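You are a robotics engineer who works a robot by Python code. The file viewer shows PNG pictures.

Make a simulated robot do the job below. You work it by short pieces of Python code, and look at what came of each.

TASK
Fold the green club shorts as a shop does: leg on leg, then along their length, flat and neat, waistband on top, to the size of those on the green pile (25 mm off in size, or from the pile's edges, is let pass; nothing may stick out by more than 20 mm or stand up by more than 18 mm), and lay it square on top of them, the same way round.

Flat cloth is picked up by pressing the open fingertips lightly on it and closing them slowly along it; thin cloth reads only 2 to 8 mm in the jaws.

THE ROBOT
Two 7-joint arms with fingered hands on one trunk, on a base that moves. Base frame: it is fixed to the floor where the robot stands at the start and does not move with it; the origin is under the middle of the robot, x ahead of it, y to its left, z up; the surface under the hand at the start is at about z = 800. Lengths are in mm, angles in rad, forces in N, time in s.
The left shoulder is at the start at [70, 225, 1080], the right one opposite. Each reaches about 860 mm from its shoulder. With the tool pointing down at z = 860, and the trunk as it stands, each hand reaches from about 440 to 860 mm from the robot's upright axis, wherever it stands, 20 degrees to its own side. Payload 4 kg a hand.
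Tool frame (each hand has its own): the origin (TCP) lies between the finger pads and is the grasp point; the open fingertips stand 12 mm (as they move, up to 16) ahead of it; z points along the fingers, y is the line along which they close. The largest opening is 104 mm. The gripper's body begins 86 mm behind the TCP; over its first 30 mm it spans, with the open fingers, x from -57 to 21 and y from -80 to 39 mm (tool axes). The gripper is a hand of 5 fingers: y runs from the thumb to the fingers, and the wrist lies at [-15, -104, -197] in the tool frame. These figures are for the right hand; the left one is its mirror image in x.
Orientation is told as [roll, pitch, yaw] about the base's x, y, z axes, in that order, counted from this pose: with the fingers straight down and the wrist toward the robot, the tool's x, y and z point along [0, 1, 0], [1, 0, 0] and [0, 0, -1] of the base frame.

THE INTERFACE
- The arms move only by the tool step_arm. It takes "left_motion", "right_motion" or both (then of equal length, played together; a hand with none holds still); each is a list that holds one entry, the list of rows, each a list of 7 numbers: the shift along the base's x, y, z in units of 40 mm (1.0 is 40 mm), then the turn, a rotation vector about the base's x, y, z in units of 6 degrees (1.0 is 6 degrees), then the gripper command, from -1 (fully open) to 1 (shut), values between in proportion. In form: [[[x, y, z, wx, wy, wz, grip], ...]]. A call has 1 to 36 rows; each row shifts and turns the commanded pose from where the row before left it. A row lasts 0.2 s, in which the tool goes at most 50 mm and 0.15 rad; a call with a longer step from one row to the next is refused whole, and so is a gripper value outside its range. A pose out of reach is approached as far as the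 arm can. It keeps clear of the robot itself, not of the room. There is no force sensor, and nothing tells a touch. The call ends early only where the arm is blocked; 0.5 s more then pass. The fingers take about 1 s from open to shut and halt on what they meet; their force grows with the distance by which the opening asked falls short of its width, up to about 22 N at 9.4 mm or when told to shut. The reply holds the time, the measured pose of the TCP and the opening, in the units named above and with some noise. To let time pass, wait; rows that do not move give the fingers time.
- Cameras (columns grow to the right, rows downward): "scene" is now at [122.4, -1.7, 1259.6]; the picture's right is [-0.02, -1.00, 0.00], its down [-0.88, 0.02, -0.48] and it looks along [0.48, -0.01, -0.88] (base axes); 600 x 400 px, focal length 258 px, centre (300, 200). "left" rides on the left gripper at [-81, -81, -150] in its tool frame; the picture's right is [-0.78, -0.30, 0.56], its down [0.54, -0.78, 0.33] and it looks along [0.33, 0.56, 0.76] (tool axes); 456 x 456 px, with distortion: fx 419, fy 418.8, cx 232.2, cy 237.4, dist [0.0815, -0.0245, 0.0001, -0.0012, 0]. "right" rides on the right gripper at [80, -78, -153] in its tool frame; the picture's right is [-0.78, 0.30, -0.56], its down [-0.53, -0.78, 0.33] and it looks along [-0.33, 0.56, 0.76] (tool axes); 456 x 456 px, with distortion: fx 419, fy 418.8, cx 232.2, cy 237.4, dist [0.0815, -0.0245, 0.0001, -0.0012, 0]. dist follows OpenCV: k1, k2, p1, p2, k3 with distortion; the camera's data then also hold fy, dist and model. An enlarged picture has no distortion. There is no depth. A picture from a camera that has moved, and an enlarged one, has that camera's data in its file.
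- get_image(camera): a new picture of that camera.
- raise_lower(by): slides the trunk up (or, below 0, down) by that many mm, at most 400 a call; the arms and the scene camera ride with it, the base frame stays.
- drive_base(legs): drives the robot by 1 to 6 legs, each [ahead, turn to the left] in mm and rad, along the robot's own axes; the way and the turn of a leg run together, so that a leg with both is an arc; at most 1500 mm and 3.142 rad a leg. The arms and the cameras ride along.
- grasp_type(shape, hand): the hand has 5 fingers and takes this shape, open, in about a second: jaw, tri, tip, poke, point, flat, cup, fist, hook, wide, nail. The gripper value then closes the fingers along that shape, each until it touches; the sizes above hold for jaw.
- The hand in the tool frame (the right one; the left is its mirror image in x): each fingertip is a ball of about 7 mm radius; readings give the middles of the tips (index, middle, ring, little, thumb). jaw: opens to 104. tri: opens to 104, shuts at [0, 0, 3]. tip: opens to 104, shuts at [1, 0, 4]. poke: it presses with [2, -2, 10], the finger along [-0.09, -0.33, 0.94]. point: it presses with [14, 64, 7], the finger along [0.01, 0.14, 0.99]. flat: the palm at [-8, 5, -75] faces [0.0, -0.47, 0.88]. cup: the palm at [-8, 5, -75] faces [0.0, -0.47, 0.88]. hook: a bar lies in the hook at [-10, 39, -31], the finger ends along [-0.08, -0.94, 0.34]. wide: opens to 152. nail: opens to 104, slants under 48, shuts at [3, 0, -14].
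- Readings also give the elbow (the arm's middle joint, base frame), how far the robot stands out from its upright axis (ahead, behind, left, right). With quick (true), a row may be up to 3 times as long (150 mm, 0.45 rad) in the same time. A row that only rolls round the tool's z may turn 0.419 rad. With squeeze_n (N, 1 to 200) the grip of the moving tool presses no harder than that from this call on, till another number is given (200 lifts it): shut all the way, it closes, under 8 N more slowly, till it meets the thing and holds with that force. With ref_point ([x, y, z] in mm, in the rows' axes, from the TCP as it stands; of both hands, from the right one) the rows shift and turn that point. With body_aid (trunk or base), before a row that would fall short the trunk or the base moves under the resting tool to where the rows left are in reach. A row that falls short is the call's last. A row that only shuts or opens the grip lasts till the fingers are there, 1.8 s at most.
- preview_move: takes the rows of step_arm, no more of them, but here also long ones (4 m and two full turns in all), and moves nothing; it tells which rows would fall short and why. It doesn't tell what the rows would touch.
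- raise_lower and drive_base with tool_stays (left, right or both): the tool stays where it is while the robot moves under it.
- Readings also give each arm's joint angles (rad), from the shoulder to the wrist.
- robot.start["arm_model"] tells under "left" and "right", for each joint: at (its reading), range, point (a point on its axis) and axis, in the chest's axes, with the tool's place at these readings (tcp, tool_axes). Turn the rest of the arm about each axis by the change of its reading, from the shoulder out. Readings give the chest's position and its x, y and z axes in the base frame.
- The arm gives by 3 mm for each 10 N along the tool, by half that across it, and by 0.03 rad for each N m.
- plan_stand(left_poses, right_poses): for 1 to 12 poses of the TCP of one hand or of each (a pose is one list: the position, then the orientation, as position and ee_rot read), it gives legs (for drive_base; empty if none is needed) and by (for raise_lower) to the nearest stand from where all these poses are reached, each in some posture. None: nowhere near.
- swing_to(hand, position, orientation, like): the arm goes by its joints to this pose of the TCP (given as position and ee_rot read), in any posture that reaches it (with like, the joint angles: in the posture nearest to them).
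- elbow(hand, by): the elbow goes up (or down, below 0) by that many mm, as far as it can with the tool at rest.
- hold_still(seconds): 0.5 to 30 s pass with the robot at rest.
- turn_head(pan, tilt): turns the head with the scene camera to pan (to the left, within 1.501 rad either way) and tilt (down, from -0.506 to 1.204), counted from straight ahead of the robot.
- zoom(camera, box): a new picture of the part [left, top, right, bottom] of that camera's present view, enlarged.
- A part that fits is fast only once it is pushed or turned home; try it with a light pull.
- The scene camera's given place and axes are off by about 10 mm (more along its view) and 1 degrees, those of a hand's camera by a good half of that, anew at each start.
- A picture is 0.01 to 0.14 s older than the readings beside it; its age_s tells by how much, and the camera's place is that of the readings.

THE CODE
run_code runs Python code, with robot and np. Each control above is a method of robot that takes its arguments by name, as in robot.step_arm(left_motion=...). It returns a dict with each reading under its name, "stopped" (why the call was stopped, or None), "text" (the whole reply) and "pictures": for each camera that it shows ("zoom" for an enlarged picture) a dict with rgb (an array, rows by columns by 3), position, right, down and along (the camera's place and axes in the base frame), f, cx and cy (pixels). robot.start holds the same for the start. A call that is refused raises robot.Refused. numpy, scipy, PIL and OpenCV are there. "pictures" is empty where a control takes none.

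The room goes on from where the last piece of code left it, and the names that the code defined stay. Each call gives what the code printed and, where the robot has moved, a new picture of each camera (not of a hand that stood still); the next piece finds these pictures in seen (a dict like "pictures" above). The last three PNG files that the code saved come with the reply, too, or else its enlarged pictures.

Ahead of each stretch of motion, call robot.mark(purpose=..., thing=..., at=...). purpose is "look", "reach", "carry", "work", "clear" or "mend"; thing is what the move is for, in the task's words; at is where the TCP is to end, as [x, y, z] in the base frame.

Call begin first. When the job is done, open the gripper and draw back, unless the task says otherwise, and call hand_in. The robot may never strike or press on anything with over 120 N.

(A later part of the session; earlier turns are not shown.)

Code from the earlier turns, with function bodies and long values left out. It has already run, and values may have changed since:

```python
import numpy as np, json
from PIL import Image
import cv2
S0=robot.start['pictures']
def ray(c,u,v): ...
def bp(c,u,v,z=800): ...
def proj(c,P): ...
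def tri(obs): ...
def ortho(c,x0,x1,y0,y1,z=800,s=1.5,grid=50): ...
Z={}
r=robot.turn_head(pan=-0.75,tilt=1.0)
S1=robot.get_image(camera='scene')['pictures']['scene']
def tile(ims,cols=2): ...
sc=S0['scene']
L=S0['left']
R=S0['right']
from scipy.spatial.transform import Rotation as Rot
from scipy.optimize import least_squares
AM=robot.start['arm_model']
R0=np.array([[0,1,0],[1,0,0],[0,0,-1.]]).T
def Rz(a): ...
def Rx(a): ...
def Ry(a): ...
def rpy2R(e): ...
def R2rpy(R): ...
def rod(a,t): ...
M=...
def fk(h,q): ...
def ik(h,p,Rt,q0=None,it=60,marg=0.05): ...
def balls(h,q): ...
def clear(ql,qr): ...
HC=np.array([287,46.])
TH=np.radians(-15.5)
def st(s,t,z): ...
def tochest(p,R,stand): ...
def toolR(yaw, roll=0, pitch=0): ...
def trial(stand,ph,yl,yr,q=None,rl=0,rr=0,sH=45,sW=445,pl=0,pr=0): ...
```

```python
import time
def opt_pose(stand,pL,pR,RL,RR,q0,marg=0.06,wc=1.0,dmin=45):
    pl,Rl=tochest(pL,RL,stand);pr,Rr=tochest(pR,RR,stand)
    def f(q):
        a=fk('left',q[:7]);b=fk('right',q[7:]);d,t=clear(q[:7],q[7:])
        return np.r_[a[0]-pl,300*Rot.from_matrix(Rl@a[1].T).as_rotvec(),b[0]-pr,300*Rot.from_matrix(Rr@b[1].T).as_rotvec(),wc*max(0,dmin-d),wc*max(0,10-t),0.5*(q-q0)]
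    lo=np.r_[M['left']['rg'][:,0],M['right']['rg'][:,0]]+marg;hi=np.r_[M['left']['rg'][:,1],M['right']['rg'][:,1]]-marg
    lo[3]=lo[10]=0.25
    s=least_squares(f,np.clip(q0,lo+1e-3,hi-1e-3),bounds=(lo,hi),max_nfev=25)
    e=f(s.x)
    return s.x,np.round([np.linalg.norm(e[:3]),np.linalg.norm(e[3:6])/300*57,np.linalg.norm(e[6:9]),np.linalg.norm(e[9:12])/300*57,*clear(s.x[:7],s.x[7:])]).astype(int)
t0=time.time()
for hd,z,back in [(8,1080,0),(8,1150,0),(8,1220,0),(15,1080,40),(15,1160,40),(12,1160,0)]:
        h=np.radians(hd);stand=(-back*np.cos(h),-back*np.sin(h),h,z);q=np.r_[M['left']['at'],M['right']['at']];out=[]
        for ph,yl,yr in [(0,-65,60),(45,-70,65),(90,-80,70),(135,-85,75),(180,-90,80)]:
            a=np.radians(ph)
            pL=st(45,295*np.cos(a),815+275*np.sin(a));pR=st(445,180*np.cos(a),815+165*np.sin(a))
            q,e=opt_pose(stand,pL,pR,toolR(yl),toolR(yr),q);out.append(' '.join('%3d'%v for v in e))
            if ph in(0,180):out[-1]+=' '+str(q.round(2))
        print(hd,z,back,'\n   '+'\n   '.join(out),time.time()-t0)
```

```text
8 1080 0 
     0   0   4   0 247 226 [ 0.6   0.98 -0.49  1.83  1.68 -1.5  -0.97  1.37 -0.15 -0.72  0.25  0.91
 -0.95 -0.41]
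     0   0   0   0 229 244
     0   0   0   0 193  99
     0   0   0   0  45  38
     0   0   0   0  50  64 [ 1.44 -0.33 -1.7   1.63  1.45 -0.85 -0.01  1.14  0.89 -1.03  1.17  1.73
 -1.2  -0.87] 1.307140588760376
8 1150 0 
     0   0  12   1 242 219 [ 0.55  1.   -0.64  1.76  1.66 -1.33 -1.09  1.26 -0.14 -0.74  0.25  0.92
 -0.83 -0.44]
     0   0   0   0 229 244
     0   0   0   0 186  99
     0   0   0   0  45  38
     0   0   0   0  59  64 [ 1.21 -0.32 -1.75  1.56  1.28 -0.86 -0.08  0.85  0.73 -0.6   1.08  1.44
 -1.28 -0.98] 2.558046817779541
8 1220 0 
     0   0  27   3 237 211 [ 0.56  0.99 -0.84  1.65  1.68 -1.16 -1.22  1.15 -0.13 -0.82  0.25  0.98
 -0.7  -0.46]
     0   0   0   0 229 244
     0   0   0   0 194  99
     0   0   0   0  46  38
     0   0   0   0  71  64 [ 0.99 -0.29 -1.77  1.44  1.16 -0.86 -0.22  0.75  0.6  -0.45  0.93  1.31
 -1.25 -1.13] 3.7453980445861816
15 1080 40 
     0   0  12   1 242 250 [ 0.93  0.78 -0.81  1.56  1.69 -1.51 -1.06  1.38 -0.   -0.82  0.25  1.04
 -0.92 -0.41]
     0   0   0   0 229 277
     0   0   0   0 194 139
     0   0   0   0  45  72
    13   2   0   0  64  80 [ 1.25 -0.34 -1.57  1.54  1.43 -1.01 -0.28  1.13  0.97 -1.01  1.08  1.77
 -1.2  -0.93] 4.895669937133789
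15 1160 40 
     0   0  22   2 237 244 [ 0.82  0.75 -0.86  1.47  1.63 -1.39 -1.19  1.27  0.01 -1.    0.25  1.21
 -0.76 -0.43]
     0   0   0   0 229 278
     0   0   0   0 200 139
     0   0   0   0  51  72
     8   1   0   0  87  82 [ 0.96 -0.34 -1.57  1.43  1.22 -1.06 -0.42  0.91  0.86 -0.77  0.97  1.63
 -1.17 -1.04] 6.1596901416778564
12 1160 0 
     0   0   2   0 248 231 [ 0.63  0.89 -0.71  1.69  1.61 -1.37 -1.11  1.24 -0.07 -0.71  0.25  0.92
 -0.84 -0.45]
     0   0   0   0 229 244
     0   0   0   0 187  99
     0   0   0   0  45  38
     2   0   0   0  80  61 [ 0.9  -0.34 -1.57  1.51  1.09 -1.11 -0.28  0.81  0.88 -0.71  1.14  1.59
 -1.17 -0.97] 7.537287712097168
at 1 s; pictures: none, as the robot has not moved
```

```python
from scipy.spatial.transform import Slerp
LAST=dict(r); CMD={}
def sync(r,hands=('left','right')):
    for h in hands: CMD[h]=[np.array(r[h+'_position'],float),rpy2R(r[h+'_ee_rot'])]
sync(r); GRIP={'left':-1,'right':-1}
def mkrows(h,poses,start=None):
    p,Rm=CMD[h] if start is None else start;rows=[]
    for P,Rn,g in poses:
        rows.append([*((P-p)/40),*(Rot.from_matrix(Rn@Rm.T).as_rotvec()/np.radians(6)),float(g)]);p,Rm=P,Rn
    return [[[float(v) for v in row] for row in rows]]
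def gw(w): return float(np.clip(1-w/52,-1,1))
def prev(PL,PR,dz=0,hd=0,off=(0,0)):
    def T(ps): return [(Rz(-hd)@(P-np.r_[off,0])-[0,0,dz],Rz(-hd)@Rn,g) for P,Rn,g in ps]
    kw={}
    if PL:kw['left_motion']=mkrows('left',T(PL))
    if PR:kw['right_motion']=mkrows('right',T(PR))
    return robot.preview_move(**kw)
def foldpath(yl0=-70,yl1=-90,yr0=65,yr1=80,rr1=0,rl1=0,n=12):
    PL=[(st(38,300,900),toolR(yl0),0),(st(38,300,812),toolR(yl0),0)];PR=[(st(450,180,900),toolR(yr0),0),(st(450,180,812),toolR(yr0),0)]
    for k in range(1,n+1):
        u=k/n;a=np.pi*u
        PL.append((st(38,290*np.cos(a),815+265*np.sin(a)+15*u),toolR(yl0+(yl1-yl0)*u,rl1*u),1))
        PR.append((st(450,170*np.cos(a),815+150*np.sin(a)+15*u),toolR(yr0+(yr1-yr0)*u,rr1*u),1))
    return PL,PR
for hd,dz in [(10,0),(10,60),(14,60),(6,60)]:
    o=prev(*foldpath(),dz=dz,hd=np.radians(hd));print(hd,dz,o['text'],'\n')
```

```text
10 0 left hand would fall short: row 12 (row 12: the arm would meet the other arm; short by 27.0 mm and 0.017 rad; another posture of the arm reaches the last pose; with body_aid the robot looks for a place from which the rows are in reach)
right hand would fall short: row 2 (row 2: joint 4 at its end (1 is at the shoulder); short by 43.0 mm and 0.0 rad; another posture of the arm reaches the last pose; with body_aid the robot looks for a place from which the rows are in reach)
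left fingertips at the last pose, as now bent (base frame): [[169.0, -332.0, 827.0], [184.0, -340.0, 826.0], [199.0, -348.0, 830.0], [214.0, -352.0, 849.0], [225.0, -229.0, 828.0]]
right fingertips at the last pose, as now bent (base frame): [[652.0, -301.0, 827.0], [667.0, -310.0, 826.0], [680.0, -320.0, 830.0], [692.0, -330.0, 849.0], [589.0, -400.0, 828.0]] 

10 60 right hand would fall short: row 1, 2, 3 (row 1: the arm is stretched; short by 3.0 mm and 0.0 rad; another posture of the arm reaches the last pose; with body_aid the robot looks for a place from which the rows are in reach)
left fingertips at the last pose, as now bent (base frame): [[169.0, -332.0, 767.0], [184.0, -340.0, 766.0], [199.0, -348.0, 770.0], [214.0, -352.0, 789.0], [225.0, -229.0, 768.0]]
right fingertips at the last pose, as now bent (base frame): [[652.0, -301.0, 767.0], [667.0, -310.0, 766.0], [680.0, -320.0, 770.0], [692.0, -330.0, 789.0], [589.0, -400.0, 768.0]] 

14 60 left hand would fall short: row 13, 14 (row 13: the arm would meet the robot's body; short by 6.0 mm and 0.0 rad; no clear posture reaches the last pose from here; it does with the base -100.0 mm ahead and 0.0 to the left; it does with the tool turned by [-0.244, -0.07, 0.0] rad about the base axes; with body_aid the robot looks for a place from which the rows are in reach)
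left fingertips at the last pose, as now bent (base frame): [[146.0, -343.0, 767.0], [160.0, -353.0, 766.0], [174.0, -362.0, 770.0], [189.0, -367.0, 789.0], [209.0, -245.0, 768.0]]
right fingertips at the last pose, as now bent (base frame): [[629.0, -346.0, 767.0], [643.0, -356.0, 766.0], [656.0, -366.0, 770.0], [667.0, -377.0, 789.0], [560.0, -440.0, 768.0]] 

6 60 right hand would fall short: row 1, 2, 3, 4 (row 1: the arm is stretched; short by 22.0 mm and 0.035 rad; another posture of the arm reaches the last pose; with body_aid the robot looks for a place from which the rows are in reach)
left fingertips at the last pose, as now bent (base frame): [[192.0, -320.0, 767.0], [208.0, -327.0, 766.0], [223.0, -334.0, 770.0], [238.0, -337.0, 789.0], [241.0, -213.0, 768.0]]
right fingertips at the last pose, as now bent (base frame): [[672.0, -255.0, 767.0], [687.0, -263.0, 766.0], [701.0, -271.0, 770.0], [713.0, -281.0, 789.0], [616.0, -357.0, 768.0]]
at 1 s; pictures: scene
```

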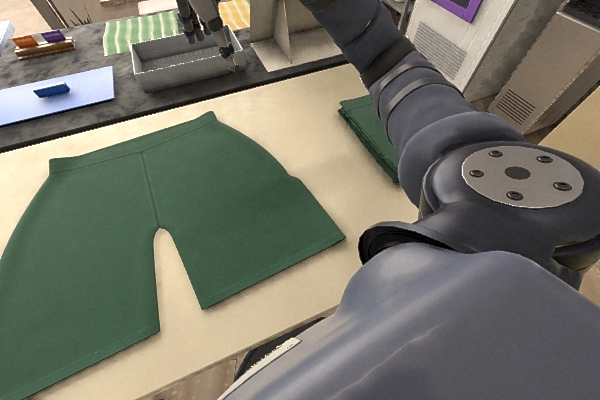

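```python
def short(o):
    return '\n'.join(l[:170] for l in o['text'].split('\n') if 'fingertips' not in l)
for hd,dz in [(15,50),(17,50),(17,80),(19,80)]:
    PL,PR=foldpath(yl0=-80,yr0=75,yr1=85)
    print(hd,dz,short(prev(PL[:9],PR[:9],dz=dz,hd=np.radians(hd))))
for hd,dz,rl,rr,off in [(7,50,0,20,(0,0)),(7,80,10,20,(0,0)),(4,80,15,25,(0,0)),(7,80,15,25,(-30,0)),(4,80,20,25,(-30,0)),(0,80,20,25,(0,0))]:
    PL,PR=foldpath(yl0=-80,yr0=75,yr1=85,rl1=rl,rr1=rr)
    print(hd,dz,rl,rr,off,short(prev(PL[6:],PR[6:],dz=dz,hd=np.radians(hd),off=off)))
```

```text
15 50 right hand would fall short: row 2 (row 2: the arm is stretched; short by 21.0 mm and 0.0 rad; another posture of the arm reaches the last pose; with body_aid the robot l
17 50 every row is in reach
17 80 right hand would fall short: row 2 (row 2: the arm is stretched; short by 11.0 mm and 0.0 rad; another posture of the arm reaches the last pose; with body_aid the robot l
19 80 every row is in reach
7 50 0 20 (0, 0) every row is in reach
7 80 10 20 (0, 0) left hand would fall short: row 8 (row 8: the arm would meet the robot's body; short by 57.0 mm and 0.017 rad; no clear posture reaches the last pose from here; it does w
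4 80 15 25 (0, 0) left hand would fall short: row 8 (row 8: the arm would meet the robot's body; short by 61.0 mm and 0.035 rad; no clear posture reaches the last pose from here; it does w
7 80 15 25 (-30, 0) left hand would fall short: row 7, 8 (row 7: the arm would meet the robot's body; short by 19.0 mm and 0.0 rad; no clear posture reaches the last pose from here; it does 
4 80 20 25 (-30, 0) left hand would fall short: row 7, 8 (row 7: the arm would meet the robot's body; short by 17.0 mm and 0.0 rad; no clear posture reaches the last pose from here; it does 
0 80 20 25 (0, 0) left hand would fall short: row 8 (row 8: the arm would meet the robot's body; short by 44.0 mm and 0.017 rad; no clear posture reaches the last pose from here; it does w
at 1 s; pictures: scene
```

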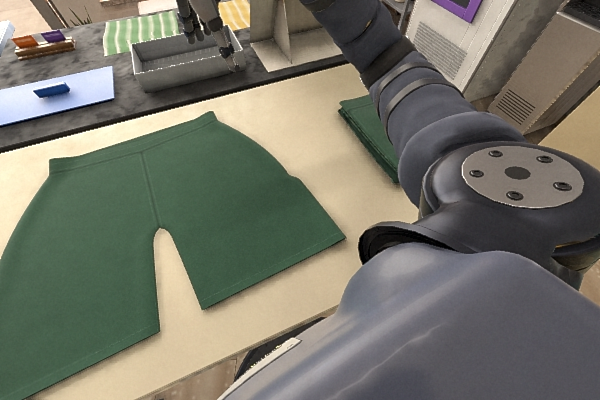

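```python
def brief(r):
    print('t',r['clock'],'stop',r['stopped'],'base',r['robot x, y, heading'],'chest',r['chest position'])
    for h in('left','right'):
        print(' ',h,r[h+'_position'],r[h+'_ee_rot'],'w',r[h+'_gripper_width'],'tips',r[h+'_fingertips'],'q',r[h+'_joint angles'],'el',r[h+'_elbow'])
def seg(a,b,n,ease=False):
    sl=Slerp([0,1],Rot.from_matrix([a[1],b[1]]));out=[]
    for k in range(1,n+1):
        u=k/n
        if ease:u=0.5*u+0.5*(3*u*u-2*u**3)
        out.append((a[0]+(b[0]-a[0])*u,sl(u).as_matrix(),a[2]+(b[2]-a[2])*u))
    return out
def cur(h): return (CMD[h][0],CMD[h][1],GRIP[h])
def nsteps(a,b,mm=36,rad=0.11):
    return int(max(1,np.ceil(np.linalg.norm(a[0]-b[0])/mm),np.ceil(np.linalg.norm(Rot.from_matrix(b[1]@a[1].T).as_rotvec())/rad)))
def go(PL=None,PR=None,**kw):
    global LAST
    if PL:kw['left_motion']=mkrows('left',PL)
    if PR:kw['right_motion']=mkrows('right',PR)
    r=robot.step_arm(**kw);LAST=r
    for h,P in(('left',PL),('right',PR)):
        if P: CMD[h]=[P[-1][0].copy(),P[-1][1].copy()];GRIP[h]=P[-1][2]
    if r['stopped'] or 'short' in r['text']: print('!!',r['stopped'],[l for l in r['text'].split('\n') if 'short' in l])
    return r
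def goto(A=None,B=None,n=None,mm=36,**kw):
    if n is None:n=max([nsteps(cur(h),T,mm) for h,T in(('left',A),('right',B)) if T is not None])
    return go(seg(cur('left'),A,n,True) if A else None,seg(cur('right'),B,n,True) if B else None,**kw)
robot.mark(purpose='reach',thing='green shorts, left hem corner and waistband',at=st(38,300,900).round().tolist())
r=robot.turn_head(pan=-0.1,tilt=1.07)
r=robot.drive_base(legs=[[0,0.34]]);brief(r)
r=robot.raise_lower(by=50);brief(r);sync(r)
S2=robot.get_image(camera='scene')['pictures']['scene'];L2=robot.get_image(camera='left')['pictures']['left'];R2=robot.get_image(camera='right')['pictures']['right']
A=(st(38,300,890),toolR(-80),gw(48));B=(st(450,180,890),toolR(75),gw(48))
n=max(nsteps(cur('left'),A),nsteps(cur('right'),B));print(n)
PL=seg(cur('left'),A,n,True);PR=seg(cur('right'),B,n,True)
o=prev(PL+[(st(38,300,810),A[1],0)],PR+[(st(450,180,810),B[1],0)]);print(short(o))
if 'every row' in o['text']:
    r=go(PL,PR);brief(r)
```

```text
t 4.7 stop None base [-0.4, -1.7, 0.337] chest [0.1, 0.6, 1079.9]
  left [458.4, 324.1, 1066.2] [0.0, 0.0, 0.337] w 103.8 tips [[-5.2, 58.3, 3.2], [10.3, 58.7, 4.0], [28.4, 59.8, 0.3], [43.2, 56.9, -19.5], [-0.4, -58.9, 2.4]] q [1.429, 0.548, -0.761, 1.871, 0.984, -2.009, 0.915] el [211.0, 482.0, 1054.0]
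  right [561.0, -52.5, 1046.2] [0.0, 0.0, 0.335] w 103.5 tips [[6.4, 57.7, 3.2], [-10.9, 58.8, 4.2], [-27.9, 58.7, -0.2], [-42.7, 57.1, -19.3], [-0.4, -58.7, 1.9]] q [1.253, 0.745, -0.565, 2.014, 1.03, -2.011, 0.794] el [440.0, -314.0, 1018.0]
t 5.9 stop None base [-0.4, -1.7, 0.337] chest [0.5, 0.0, 1129.8]
  left [459.1, 323.5, 1115.8] [0.0, 0.0, 0.337] w 103.8 tips [[-5.2, 58.3, 3.2], [10.3, 58.7, 4.0], [28.4, 59.8, 0.3], [43.2, 56.9, -19.5], [-0.4, -58.9, 2.4]] q [1.433, 0.552, -0.766, 1.871, 0.988, -2.005, 0.916] el [211.0, 482.0, 1104.0]
  right [561.5, -53.6, 1095.4] [0.0, 0.0, 0.335] w 103.5 tips [[6.4, 57.7, 3.2], [-10.9, 58.8, 4.2], [-27.9, 58.7, -0.2], [-42.7, 57.1, -19.3], [-0.4, -58.7, 1.9]] q [1.251, 0.747, -0.564, 2.014, 1.031, -2.009, 0.794] el [440.0, -314.0, 1068.0]
19
every row is in reach
t 10.2 stop None base [-0.4, -1.7, 0.337] chest [0.3, 0.1, 1130.8]
  left [403.3, 325.2, 890.0] [0.0, -0.007, -1.665] w 48.9 tips [[-5.5, 31.5, 4.0], [11.5, 31.1, 4.8], [26.7, 31.8, -0.2], [43.4, 35.0, -12.2], [0.0, -31.5, 3.0]] q [1.002, 0.712, -0.846, 1.581, 1.772, -1.686, -1.216] el [138.0, 503.0, 1002.0]
  right [768.2, 99.9, 891.3] [0.004, 0.004, 1.04] w 45.9 tips [[6.2, 33.7, 4.5], [-10.9, 30.2, 3.5], [-27.2, 31.3, -0.4], [-41.8, 32.5, -12.3], [0.3, -28.2, 2.6]] q [1.295, 0.248, -0.817, 0.634, 1.166, -1.152, -0.522] el [460.0, -149.0, 1056.0]
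at 10 s; pictures: scene, right, left
```

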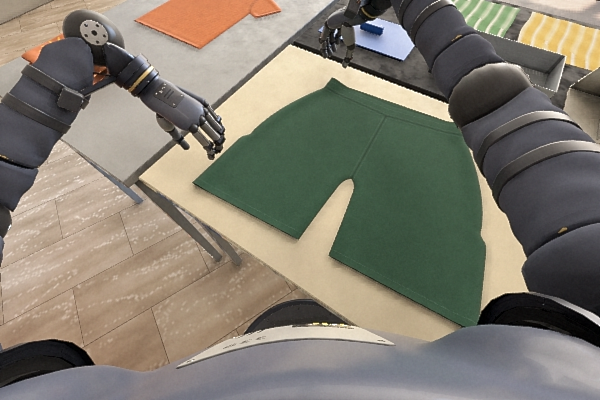

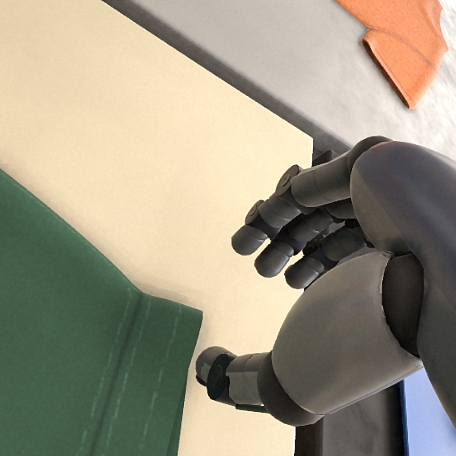

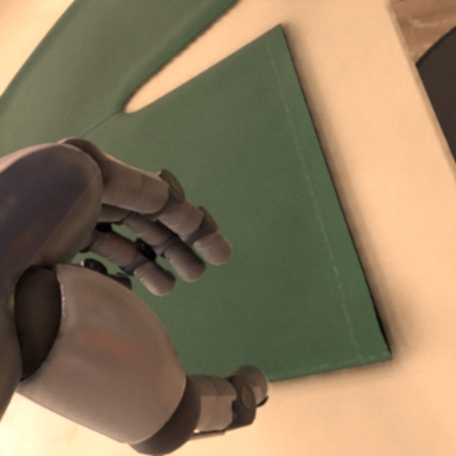

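```python
S3=seen['scene'];L3=seen['left'];R3=seen['right']
def up(c,k=2): return cv2.resize(c['rgb'],None,fx=k,fy=k,interpolation=cv2.INTER_CUBIC)
Z['s3l']=robot.zoom(camera='scene',box=[130,110,250,200])['pictures']['zoom']
Z['s3w']=robot.zoom(camera='scene',box=[280,20,400,100])['pictures']['zoom']
Image.fromarray(tile([up(L2,1.6),up(R2,1.6),up(L3,1.6),up(R3,1.6)])).save('t0.png')
Image.fromarray(up(S2,2.5)).save('t1.png')
Image.fromarray(tile([Z['s3l']['rgb'],Z['s3w']['rgb']])).save('t2.png')
```

```text
at 10 s; pictures: t0.png, t1.png, t2.png
```

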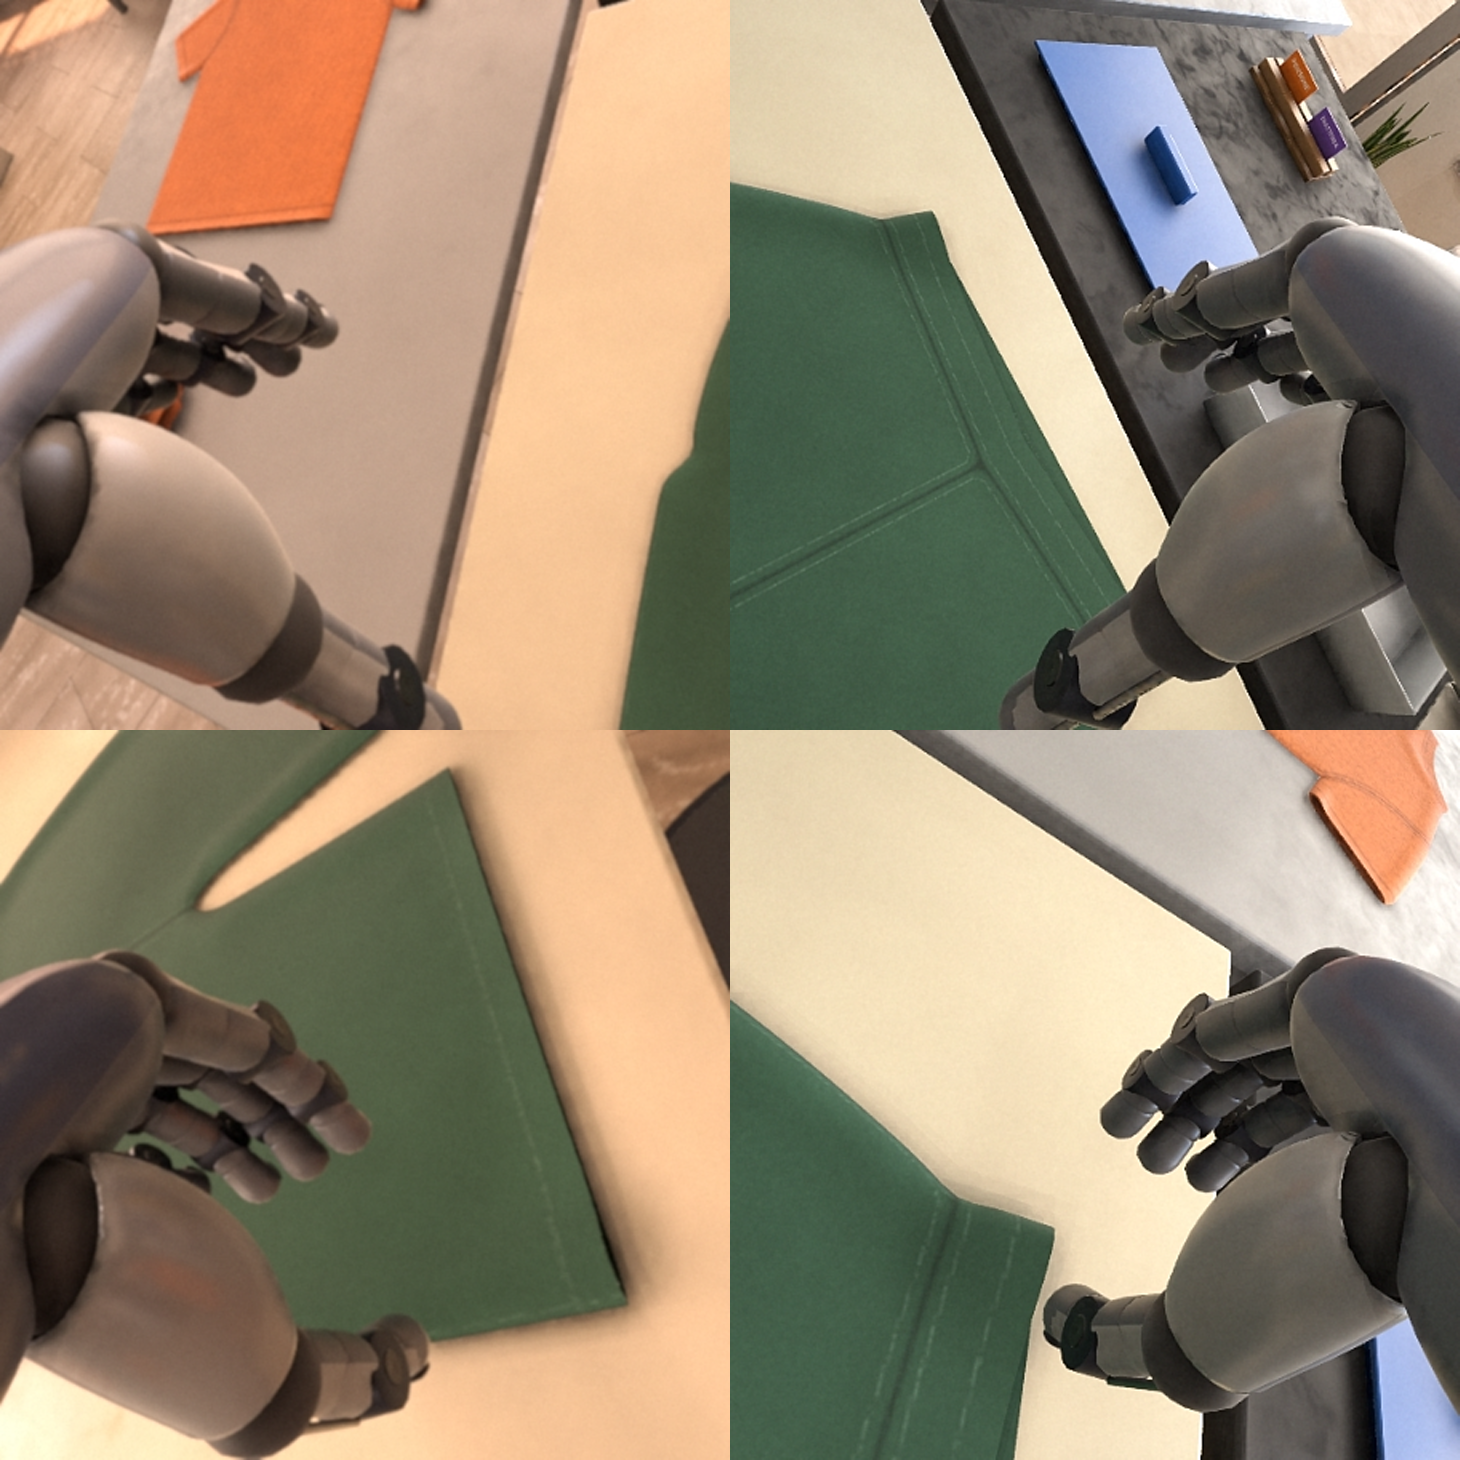

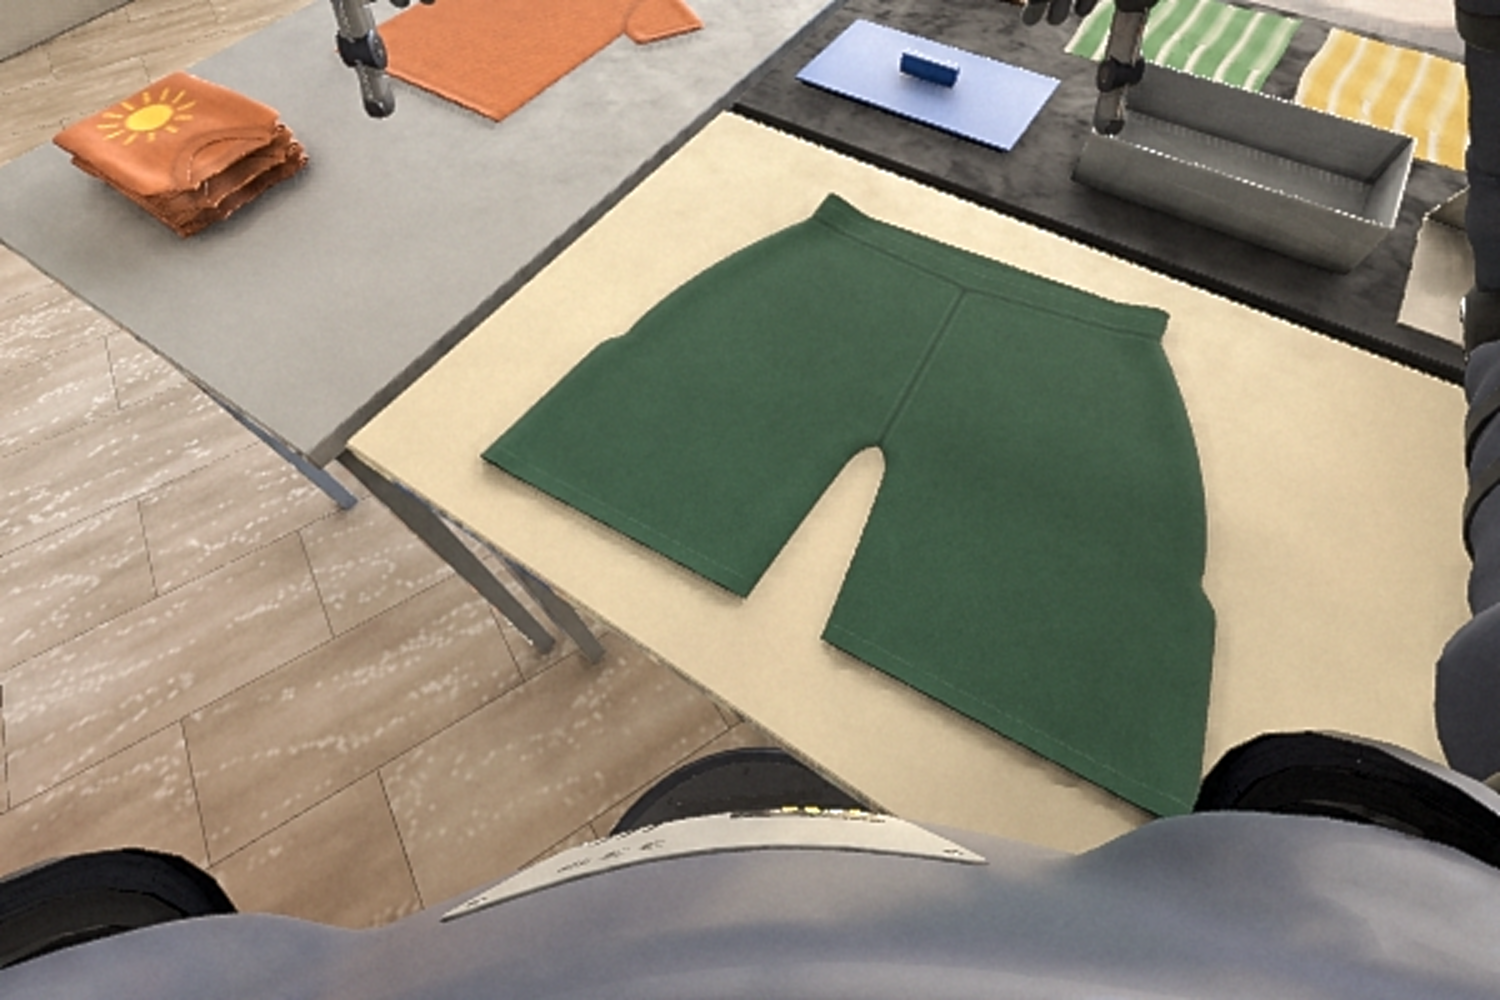

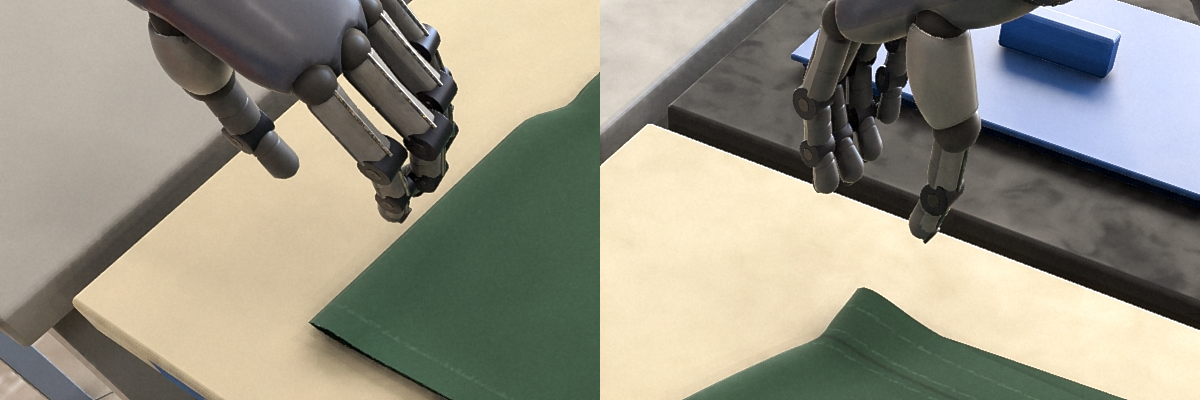

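```python
OBS=[]
def add(name,kind,c,u,v,k=1,sig=1.0): OBS.append((name,kind,c,u/k,v/k,sig))
for n,u,v in [('TFL',520,91),('TNL',132,526),('BL',586,45),('BR',817,85),('SH',262,138)]: add(n,'scene',sc,u,v,2.5,0.7)
add('HLO','scene',Z['hl'],121,256,1,3);add('HRO','scene',Z['hr'],422,271,1,3);add('HLI','scene',Z['cr'],118,342,1,2);add('HRI','scene',Z['cr'],260,378,1,2);add('CR','scene',Z['cr'],292,42,1,3);add('WC','scene',Z['a'],350,67,1,1.5)
for n,u,v in [('HRO',865,596),('HLI',399,829),('HRI',507,774),('CR',400,568),('WC',354,380),('BR',286,246),('BR2',280,165)]: add(n,'scene',S1,u,v,2.5,0.8)
for n,u,v in [('TFL',724,111),('TNL',346,443),('BL',795,77),('BR',1009,150),('BR2',1060,80),('BL2',858,19),('SH',497,121),('HLO',481,456),('HLI',746,598),('HRI',821,637),('CR',876,446),('WC',964,290),('SL',637,44),('SL2',703,27)]: add(n,'scene',S2,u,v,2.5,0.8)
add('TFL','scene',Z['s3w'],49,124,1,2);add('BL','scene',Z['s3w'],191,54,1,2);add('HLO','scene',Z['s3l'],309,322,1,2);add('TNL','scene',Z['s3l'],73,302,1,3)
add('TFL','left',L,290,239,1.6);add('BL','left',L,323,130,1.6);add('SL',"left",L,180,213,1.6,20)
add('TFL','left',L2,588,12,1.6);add('SH','left',L2,331,219,1.6)
add('HLO','left',L3,627,1302-730,1.6);add('HLI','left',L3,449,768-730,1.6);add('CR','left',L3,197,909-730,1.6,3)
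add('WC','right',R,736-730,184,1.6,2);add('BR','right',R,955-730,13,1.6,1.5)
add('WC','right',R2,981-730,466,1.6);add('BL','right',R2,1035-730,41,1.6);add('BL2','right',R2,1155-730,47,1.6)
add('TFL','right',R3,1230-730,950-730,1.6);add('SL','right',R3,1311-730,793-730,1.6,2);add('SL2','right',R3,1391-730,903-730,1.6,2)
add('WLs','right',R3,958-730,1198-730,1.6,3);add('WLs','right',R2,882-730,219,1.6,2);add('WLs','left',L,500,284,1.6,2)
add('WL','right',R3,1054-730,1228-730,1.6,3);add('WL','right',R2,932-730,211,1.6,2);add('WL','left',L,496,234,1.6,2)
KN={}
def tipw(r,h,i): return np.array(r[h+'_position'])+rpy2R(r[h+'_ee_rot'])@np.array(r[h+'_fingertips'][i])
for nm,h,i,obs in [('lt','left',4,[('scene',Z['s3l'],285,164,1,4)]),('ri','right',0,[('scene',Z['s3w'],226,181,1,3),('right',R3,1122-730,1118-730,1.6,3)]),('rm','right',1,[('scene',Z['s3w'],251,171,1,3),('right',R3,1158-730,1153-730,1.6,3)]),('rt','right',4,[('scene',Z['s3w'],322,226,1,4)]),('li','left',0,[('left',L3,350,1132-730,1.6,3)]),('lm','left',1,[('left',L3,307,1160-730,1.6,3)]),('lr','left',2,[('left',L3,259,1182-730,1.6,3)])]:
    KN[nm]=tipw(LAST,h,i)
    for kind,c,u,v,k,sg in obs:add(nm,kind,c,u,v,k,sg)
def corr(c,x):
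    A=np.array([c['right'],c['down'],c['along']]).T
    B=A@Rot.from_rotvec(x[3:6]).as_matrix();d=dict(c);d['position']=np.array(c['position'])+A@x[:3];d['right'],d['down'],d['along']=B.T;return d
def BA():
    names=sorted({o[0] for o in OBS});P0=[]
    for n in names:
        o=[o for o in OBS if o[0]==n][0];P0.append(KN[n] if n in KN else bp(o[2],o[3],o[4],805))
    kinds=['scene','left','right']
    def f(x):
        C={k:x[6*i:6*i+6]*[1,1,1,.001,.001,.001] for i,k in enumerate(kinds)};P=dict(zip(names,x[18:].reshape(-1,3)));e=[]
        for n,k,c,u,v,s in OBS:e+=list((proj(corr(c,C[k]),P[n])[0]-[u,v])/s)
        e+=list(x[:6]/[7,7,10,12,12,12])+list(x[6:12]/[4,4,6,7,7,7])+list(x[12:18]/[4,4,6,7,7,7])
        for n in KN:e+=list((P[n]-KN[n])/1.5)
        e.append((P['TFL'][2]-P['TNL'][2])/1.5)
        return np.array(e)
    s=least_squares(f,np.r_[np.zeros(18),np.ravel(P0)],loss='soft_l1');x=s.x
    e=f(x);print('rms',np.sqrt((e**2).mean()),[(o[0],o[1],e[2*i:2*i+2].round(1)) for i,o in enumerate(OBS) if np.abs(e[2*i:2*i+2]).max()>1.8])
    print(x[:18].reshape(3,6).round(1))
    return {k:x[6*i:6*i+6]*[1,1,1,.001,.001,.001] for i,k in enumerate(kinds)},dict(zip(names,x[18:].reshape(-1,3)))
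CAL,PT=BA()
def ts(P): return np.r_[Rz(-TH)[:2,:2]@(np.array(P[:2])-HC),P[2]]
for n in PT:print(n,PT[n].round(1),ts(PT[n]).round(1))
```

```text
rms 0.40759978006313635 [('TFL', 'scene', array([-2.1, -0.1]))]
[[  3.3   6.1   1.1   3.2 -17.5  -1.9]
 [  3.2  -0.4  -0.3  -2.    1.9  -3.4]
 [ -1.7   3.6  -2.3   0.7  -2.9   8.9]]
BL [1033.9  201.6  812.8] [678.2 349.5 812.8]
BL2 [1194.4  142.1  816.3] [848.7 335.1 816.3]
BR [929.8 -89.3 813.2] [655.5  41.4 813.2]
BR2 [1101.8 -147.1  812.8] [836.8  31.6 812.8]
CR [466.    1.8 802.3] [184.3   5.2 802.3]
HLI [292.   84.8 803.7] [ -5.5  38.7 803.7]
HLO [366.3 357.  808. ] [ -6.7 320.8 808. ]
HRI [275.4  18.2 798.8] [ -3.7 -29.9 798.8]
HRO [ 194.4 -241.4  830.5] [ -12.4 -301.7  830.5]
SH [848.1 557.6 812.3] [404.  642.9 812.3]
SL [1081.2  448.   805.9] [657.9 599.6 805.9]
SL2 [1158.5  370.2  801.4] [753.1 545.3 801.4]
TFL [952.1 281.2 801.9] [578.1 404.4 801.9]
TNL [352.6 490.9 802. ] [-55.7 446.2 802. ]
WC [683.7 -58.6 807.6] [410.2   5.2 807.6]
WL [790.2 109.7 821.8] [467.9 195.9 821.8]
WLs [756.7 125.  812.3] [431.5 201.6 812.3]
li [395.  294.5 886.2] [ 37.6 268.3 886.2]
lm [412.  292.8 885.7] [ 54.5 271.3 885.7]
lr [427.5 291.2 890.7] [ 69.8 273.8 890.7]
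lt [406.4 356.3 886.7] [ 32.1 330.9 886.7]
ri [780.4 132.  887.2] [452.4 214.8 887.2]
rm [792.7 120.7 887.5] [467.3 207.1 887.5]
rt [753.4  75.8 888.5] [441.5 153.4 888.5]
at 10 s; pictures: none, as the robot has not moved
```

```python
HC=st(-6,5,0)[:2]
def cal(c,k): return corr(c,CAL[k])
def orth(c,s0,s1,t0,t1,z=805,k=1.5,grid=50,pts=(),fr=None):
    ss=np.arange(s1,s0,-1/k);tt=np.arange(t1,t0,-1/k);S_,T_=np.meshgrid(ss,tt,indexing='ij')
    o,th=(HC,TH) if fr is None else fr
    XY=np.stack([S_.ravel(),T_.ravel()],-1)@Rz(th)[:2,:2].T+o
    uv=proj(c,np.c_[XY,np.full(len(XY),z)]).reshape(S_.shape+(2,)).astype(np.float32)-0.5
    im=cv2.remap(np.ascontiguousarray(c['rgb']),uv[...,0],uv[...,1],cv2.INTER_CUBIC)
    if grid:
        for x in range(int(np.ceil(s0/grid)*grid),int(s1),grid):
            r_=int((s1-x)*k);im[r_:r_+1]=im[r_:r_+1]*0.7+np.array([255,0,0])*0.3;cv2.putText(im,str(x),(2,r_-2),0,0.4,(0,0,255),1)
        for y in range(int(np.ceil(t0/grid)*grid),int(t1),grid):
            r_=int((t1-y)*k);im[:,r_:r_+1]=im[:,r_:r_+1]*0.7+np.array([255,0,0])*0.3;cv2.putText(im,str(y),(r_+2,12),0,0.4,(0,0,255),1)
    for p in pts: cv2.circle(im,(int((t1-p[1])*k),int((s1-p[0])*k)),int(7*k),(255,255,0),1)
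    return im
def tipsat(h,P,Rm): return [ts(P+Rm@np.array(v)) for v in LAST[h+'_fingertips']]
GL=(st(34,293,815),toolR(-88));GR=(st(455,178,815),toolR(80))
print(np.round(tipsat('left',*GL)),np.round(tipsat('right',*GR)))
Image.fromarray(tile([orth(cal(L3,'left'),-40,160,200,400,z=806,k=3,grid=20,pts=tipsat('left',*GL)),orth(cal(R3,'right'),340,540,90,290,z=812,k=3,grid=20,pts=tipsat('right',*GR))])).save('t0.png')
Image.fromarray(orth(cal(sc,'scene'),-100,560,-650,420,z=806,k=1.3)).save('t1.png')
print(short(prev([(*GL,0)],[(*GR,0)])))
```

```text
[[ 30. 261. 811.]
 [ 47. 262. 810.]
 [ 62. 262. 815.]
 [ 79. 260. 827.]
 [ 33. 324. 812.]] [[455. 212. 810.]
 [471. 206. 812.]
 [487. 204. 815.]
 [502. 203. 827.]
 [450. 150. 812.]]
every row is in reach
at 10 s; pictures: scene, t0.png, t1.png
```

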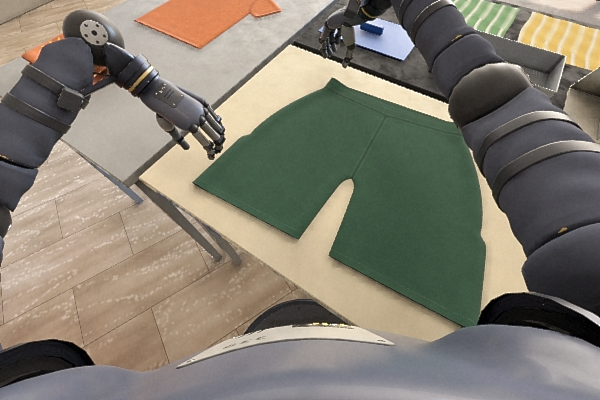

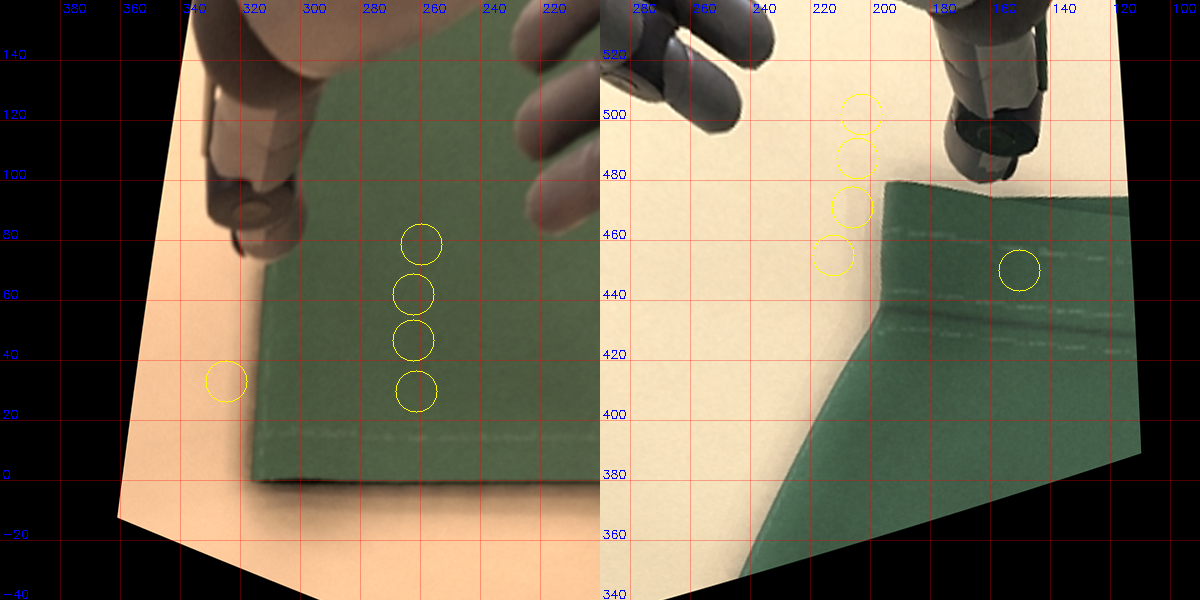

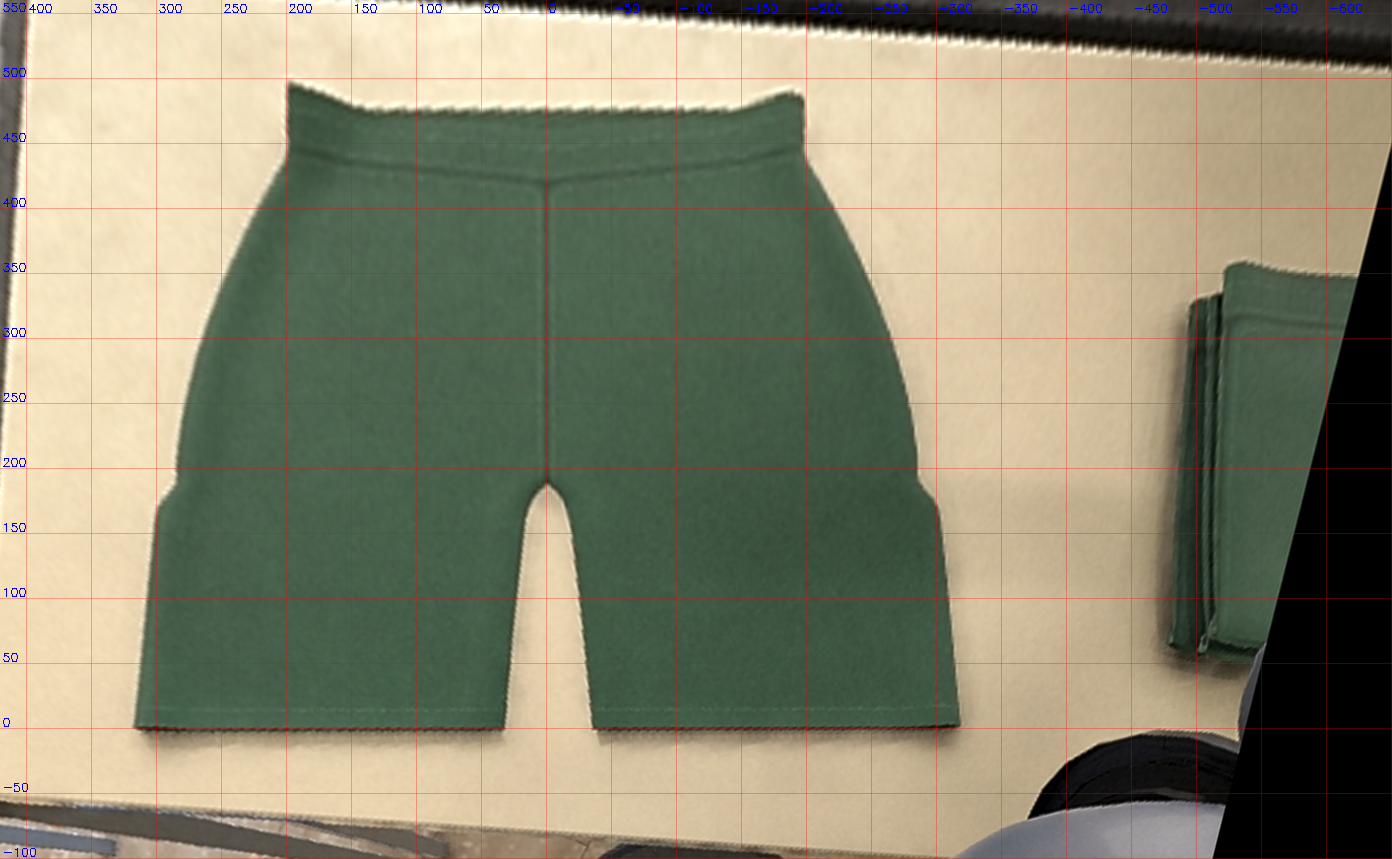

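```python
def dev(r):
    for h in('left','right'):
        print(' ',h,'cmd',ts(CMD[h][0]).round(1),'err',(ts(r[h+'_position'])-ts(CMD[h][0])).round(1),'rot',Rot.from_matrix(rpy2R(r[h+'_ee_rot'])@CMD[h][1].T).as_rotvec().round(3),'w',r[h+'_gripper_width'],'tipz',[round(tipw(r,h,i)[2],1) for i in(0,1,2,4)],'tips',[r[h+'_fingertips'][i][1:] for i in(0,1,4)])
robot.mark(purpose='reach',thing='green shorts, left hem corner and waistband',at=st(34,301,812).round().tolist())
RL=toolR(-88);RR=toolR(80)
r=goto((st(34,301,822),RL,gw(44)),(st(453,182,822),RR,gw(44)),n=5);dev(r)
for z in(816,812):
    r=goto((st(34,301,z),RL,gw(44)),(st(453,182,z),RR,gw(44)),n=1);dev(r)
```

```text
left cmd [ 34. 301. 822.] err [-0.5  0.6  0.1] rot [0.001 0.005 0.   ] w 45.0 tipz [np.float64(818.1), np.float64(819.0), np.float64(822.0), np.float64(819.6)] tips [[29.0, 4.0], [28.8, 3.0], [-29.2, 2.5]]
  right cmd [453. 182. 822.] err [-0.6  0.4  0.4] rot [0. 0. 0.] w 43.8 tipz [np.float64(818.0), np.float64(818.1), np.float64(822.3), np.float64(819.6)] tips [[29.1, 4.4], [28.6, 4.3], [-30.5, 2.8]]
  left cmd [ 34. 301. 816.] err [-0.4  0.7  0.9] rot [0.001 0.005 0.   ] w 45.0 tipz [np.float64(812.9), np.float64(813.8), np.float64(816.8), np.float64(814.4)] tips [[29.0, 4.0], [28.8, 3.0], [-29.2, 2.5]]
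  right cmd [453. 182. 816.] err [0.1 0.1 0.2] rot [0. 0. 0.] w 43.8 tipz [np.float64(811.8), np.float64(811.9), np.float64(816.1), np.float64(813.4)] tips [[29.1, 4.4], [28.6, 4.3], [-30.5, 2.8]]
  left cmd [ 34. 301. 812.] err [-0.8  0.1  1.6] rot [-0.001  0.004  0.   ] w 45.0 tipz [np.float64(810.2), np.float64(810.6), np.float64(813.6), np.float64(811.0)] tips [[29.2, 3.5], [28.8, 3.0], [-29.2, 2.5]]
  right cmd [453. 182. 812.] err [-0.3  0.5  2. ] rot [-0.001 -0.002  0.   ] w 44.1 tipz [np.float64(809.6), np.float64(809.7), np.float64(814.0), np.float64(811.2)] tips [[29.1, 4.4], [28.6, 4.3], [-30.5, 2.8]]
at 13 s; pictures: scene, right, left
```

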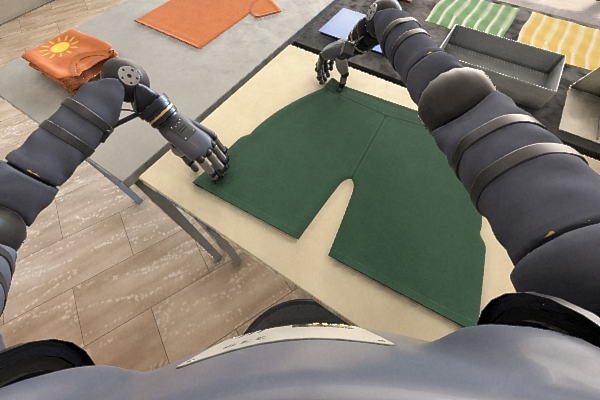

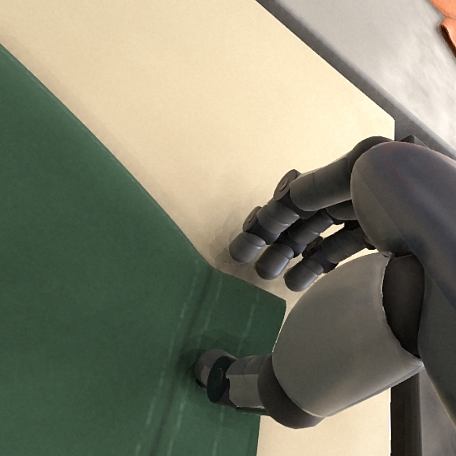

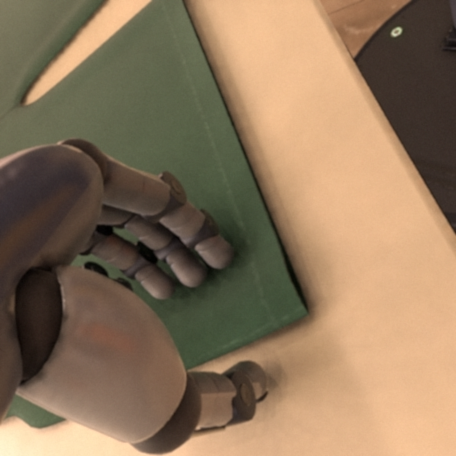

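```python
robot.mark(purpose='reach',thing='green shorts, pinch the left edge',at=st(34,280,811).round().tolist())
RL=toolR(-88,-3.5);RR=toolR(80,-2)
PL=[(st(34,301,809.5),RL,gw(44))];PR=[(st(453,182,810.5),RR,gw(44))]
for k in range(1,12):
    u=k/11;w=44*(1-u)
    PL.append((st(34-0.7*u,301-19*u,809.5+1.0*u),RL,gw(w)));PR.append((st(453-3*u,182-19*u,810.5),RR,gw(w)))
PL+=[PL[-1]]*2;PR+=[PR[-1]]*2
r=go(PL,PR);dev(r)
a=robot.zoom(camera='scene',box=[160,125,265,195])['pictures']['zoom'];b=robot.zoom(camera='scene',box=[290,45,380,105])['pictures']['zoom']
Image.fromarray(tile([a['rgb'],b['rgb']])).save('t0.png')
```

```text
left cmd [ 33.3 282.  810.5] err [-0.3  1.2  2.7] rot [ 0.001 -0.006 -0.001] w 5.7 tipz [np.float64(810.3), np.float64(810.8), np.float64(814.2), np.float64(813.1)] tips [[10.3, 3.5], [8.2, 2.9], [-2.5, -0.1]]
  right cmd [450.  163.  810.5] err [-0.5  0.8  2.1] rot [ 0.004 -0.     0.   ] w 6.3 tipz [np.float64(808.5), np.float64(808.8), np.float64(812.6), np.float64(812.7)] tips [[11.6, 3.7], [8.7, 3.6], [-3.2, 0.0]]
at 16 s; pictures: scene, right, left, t0.png
```

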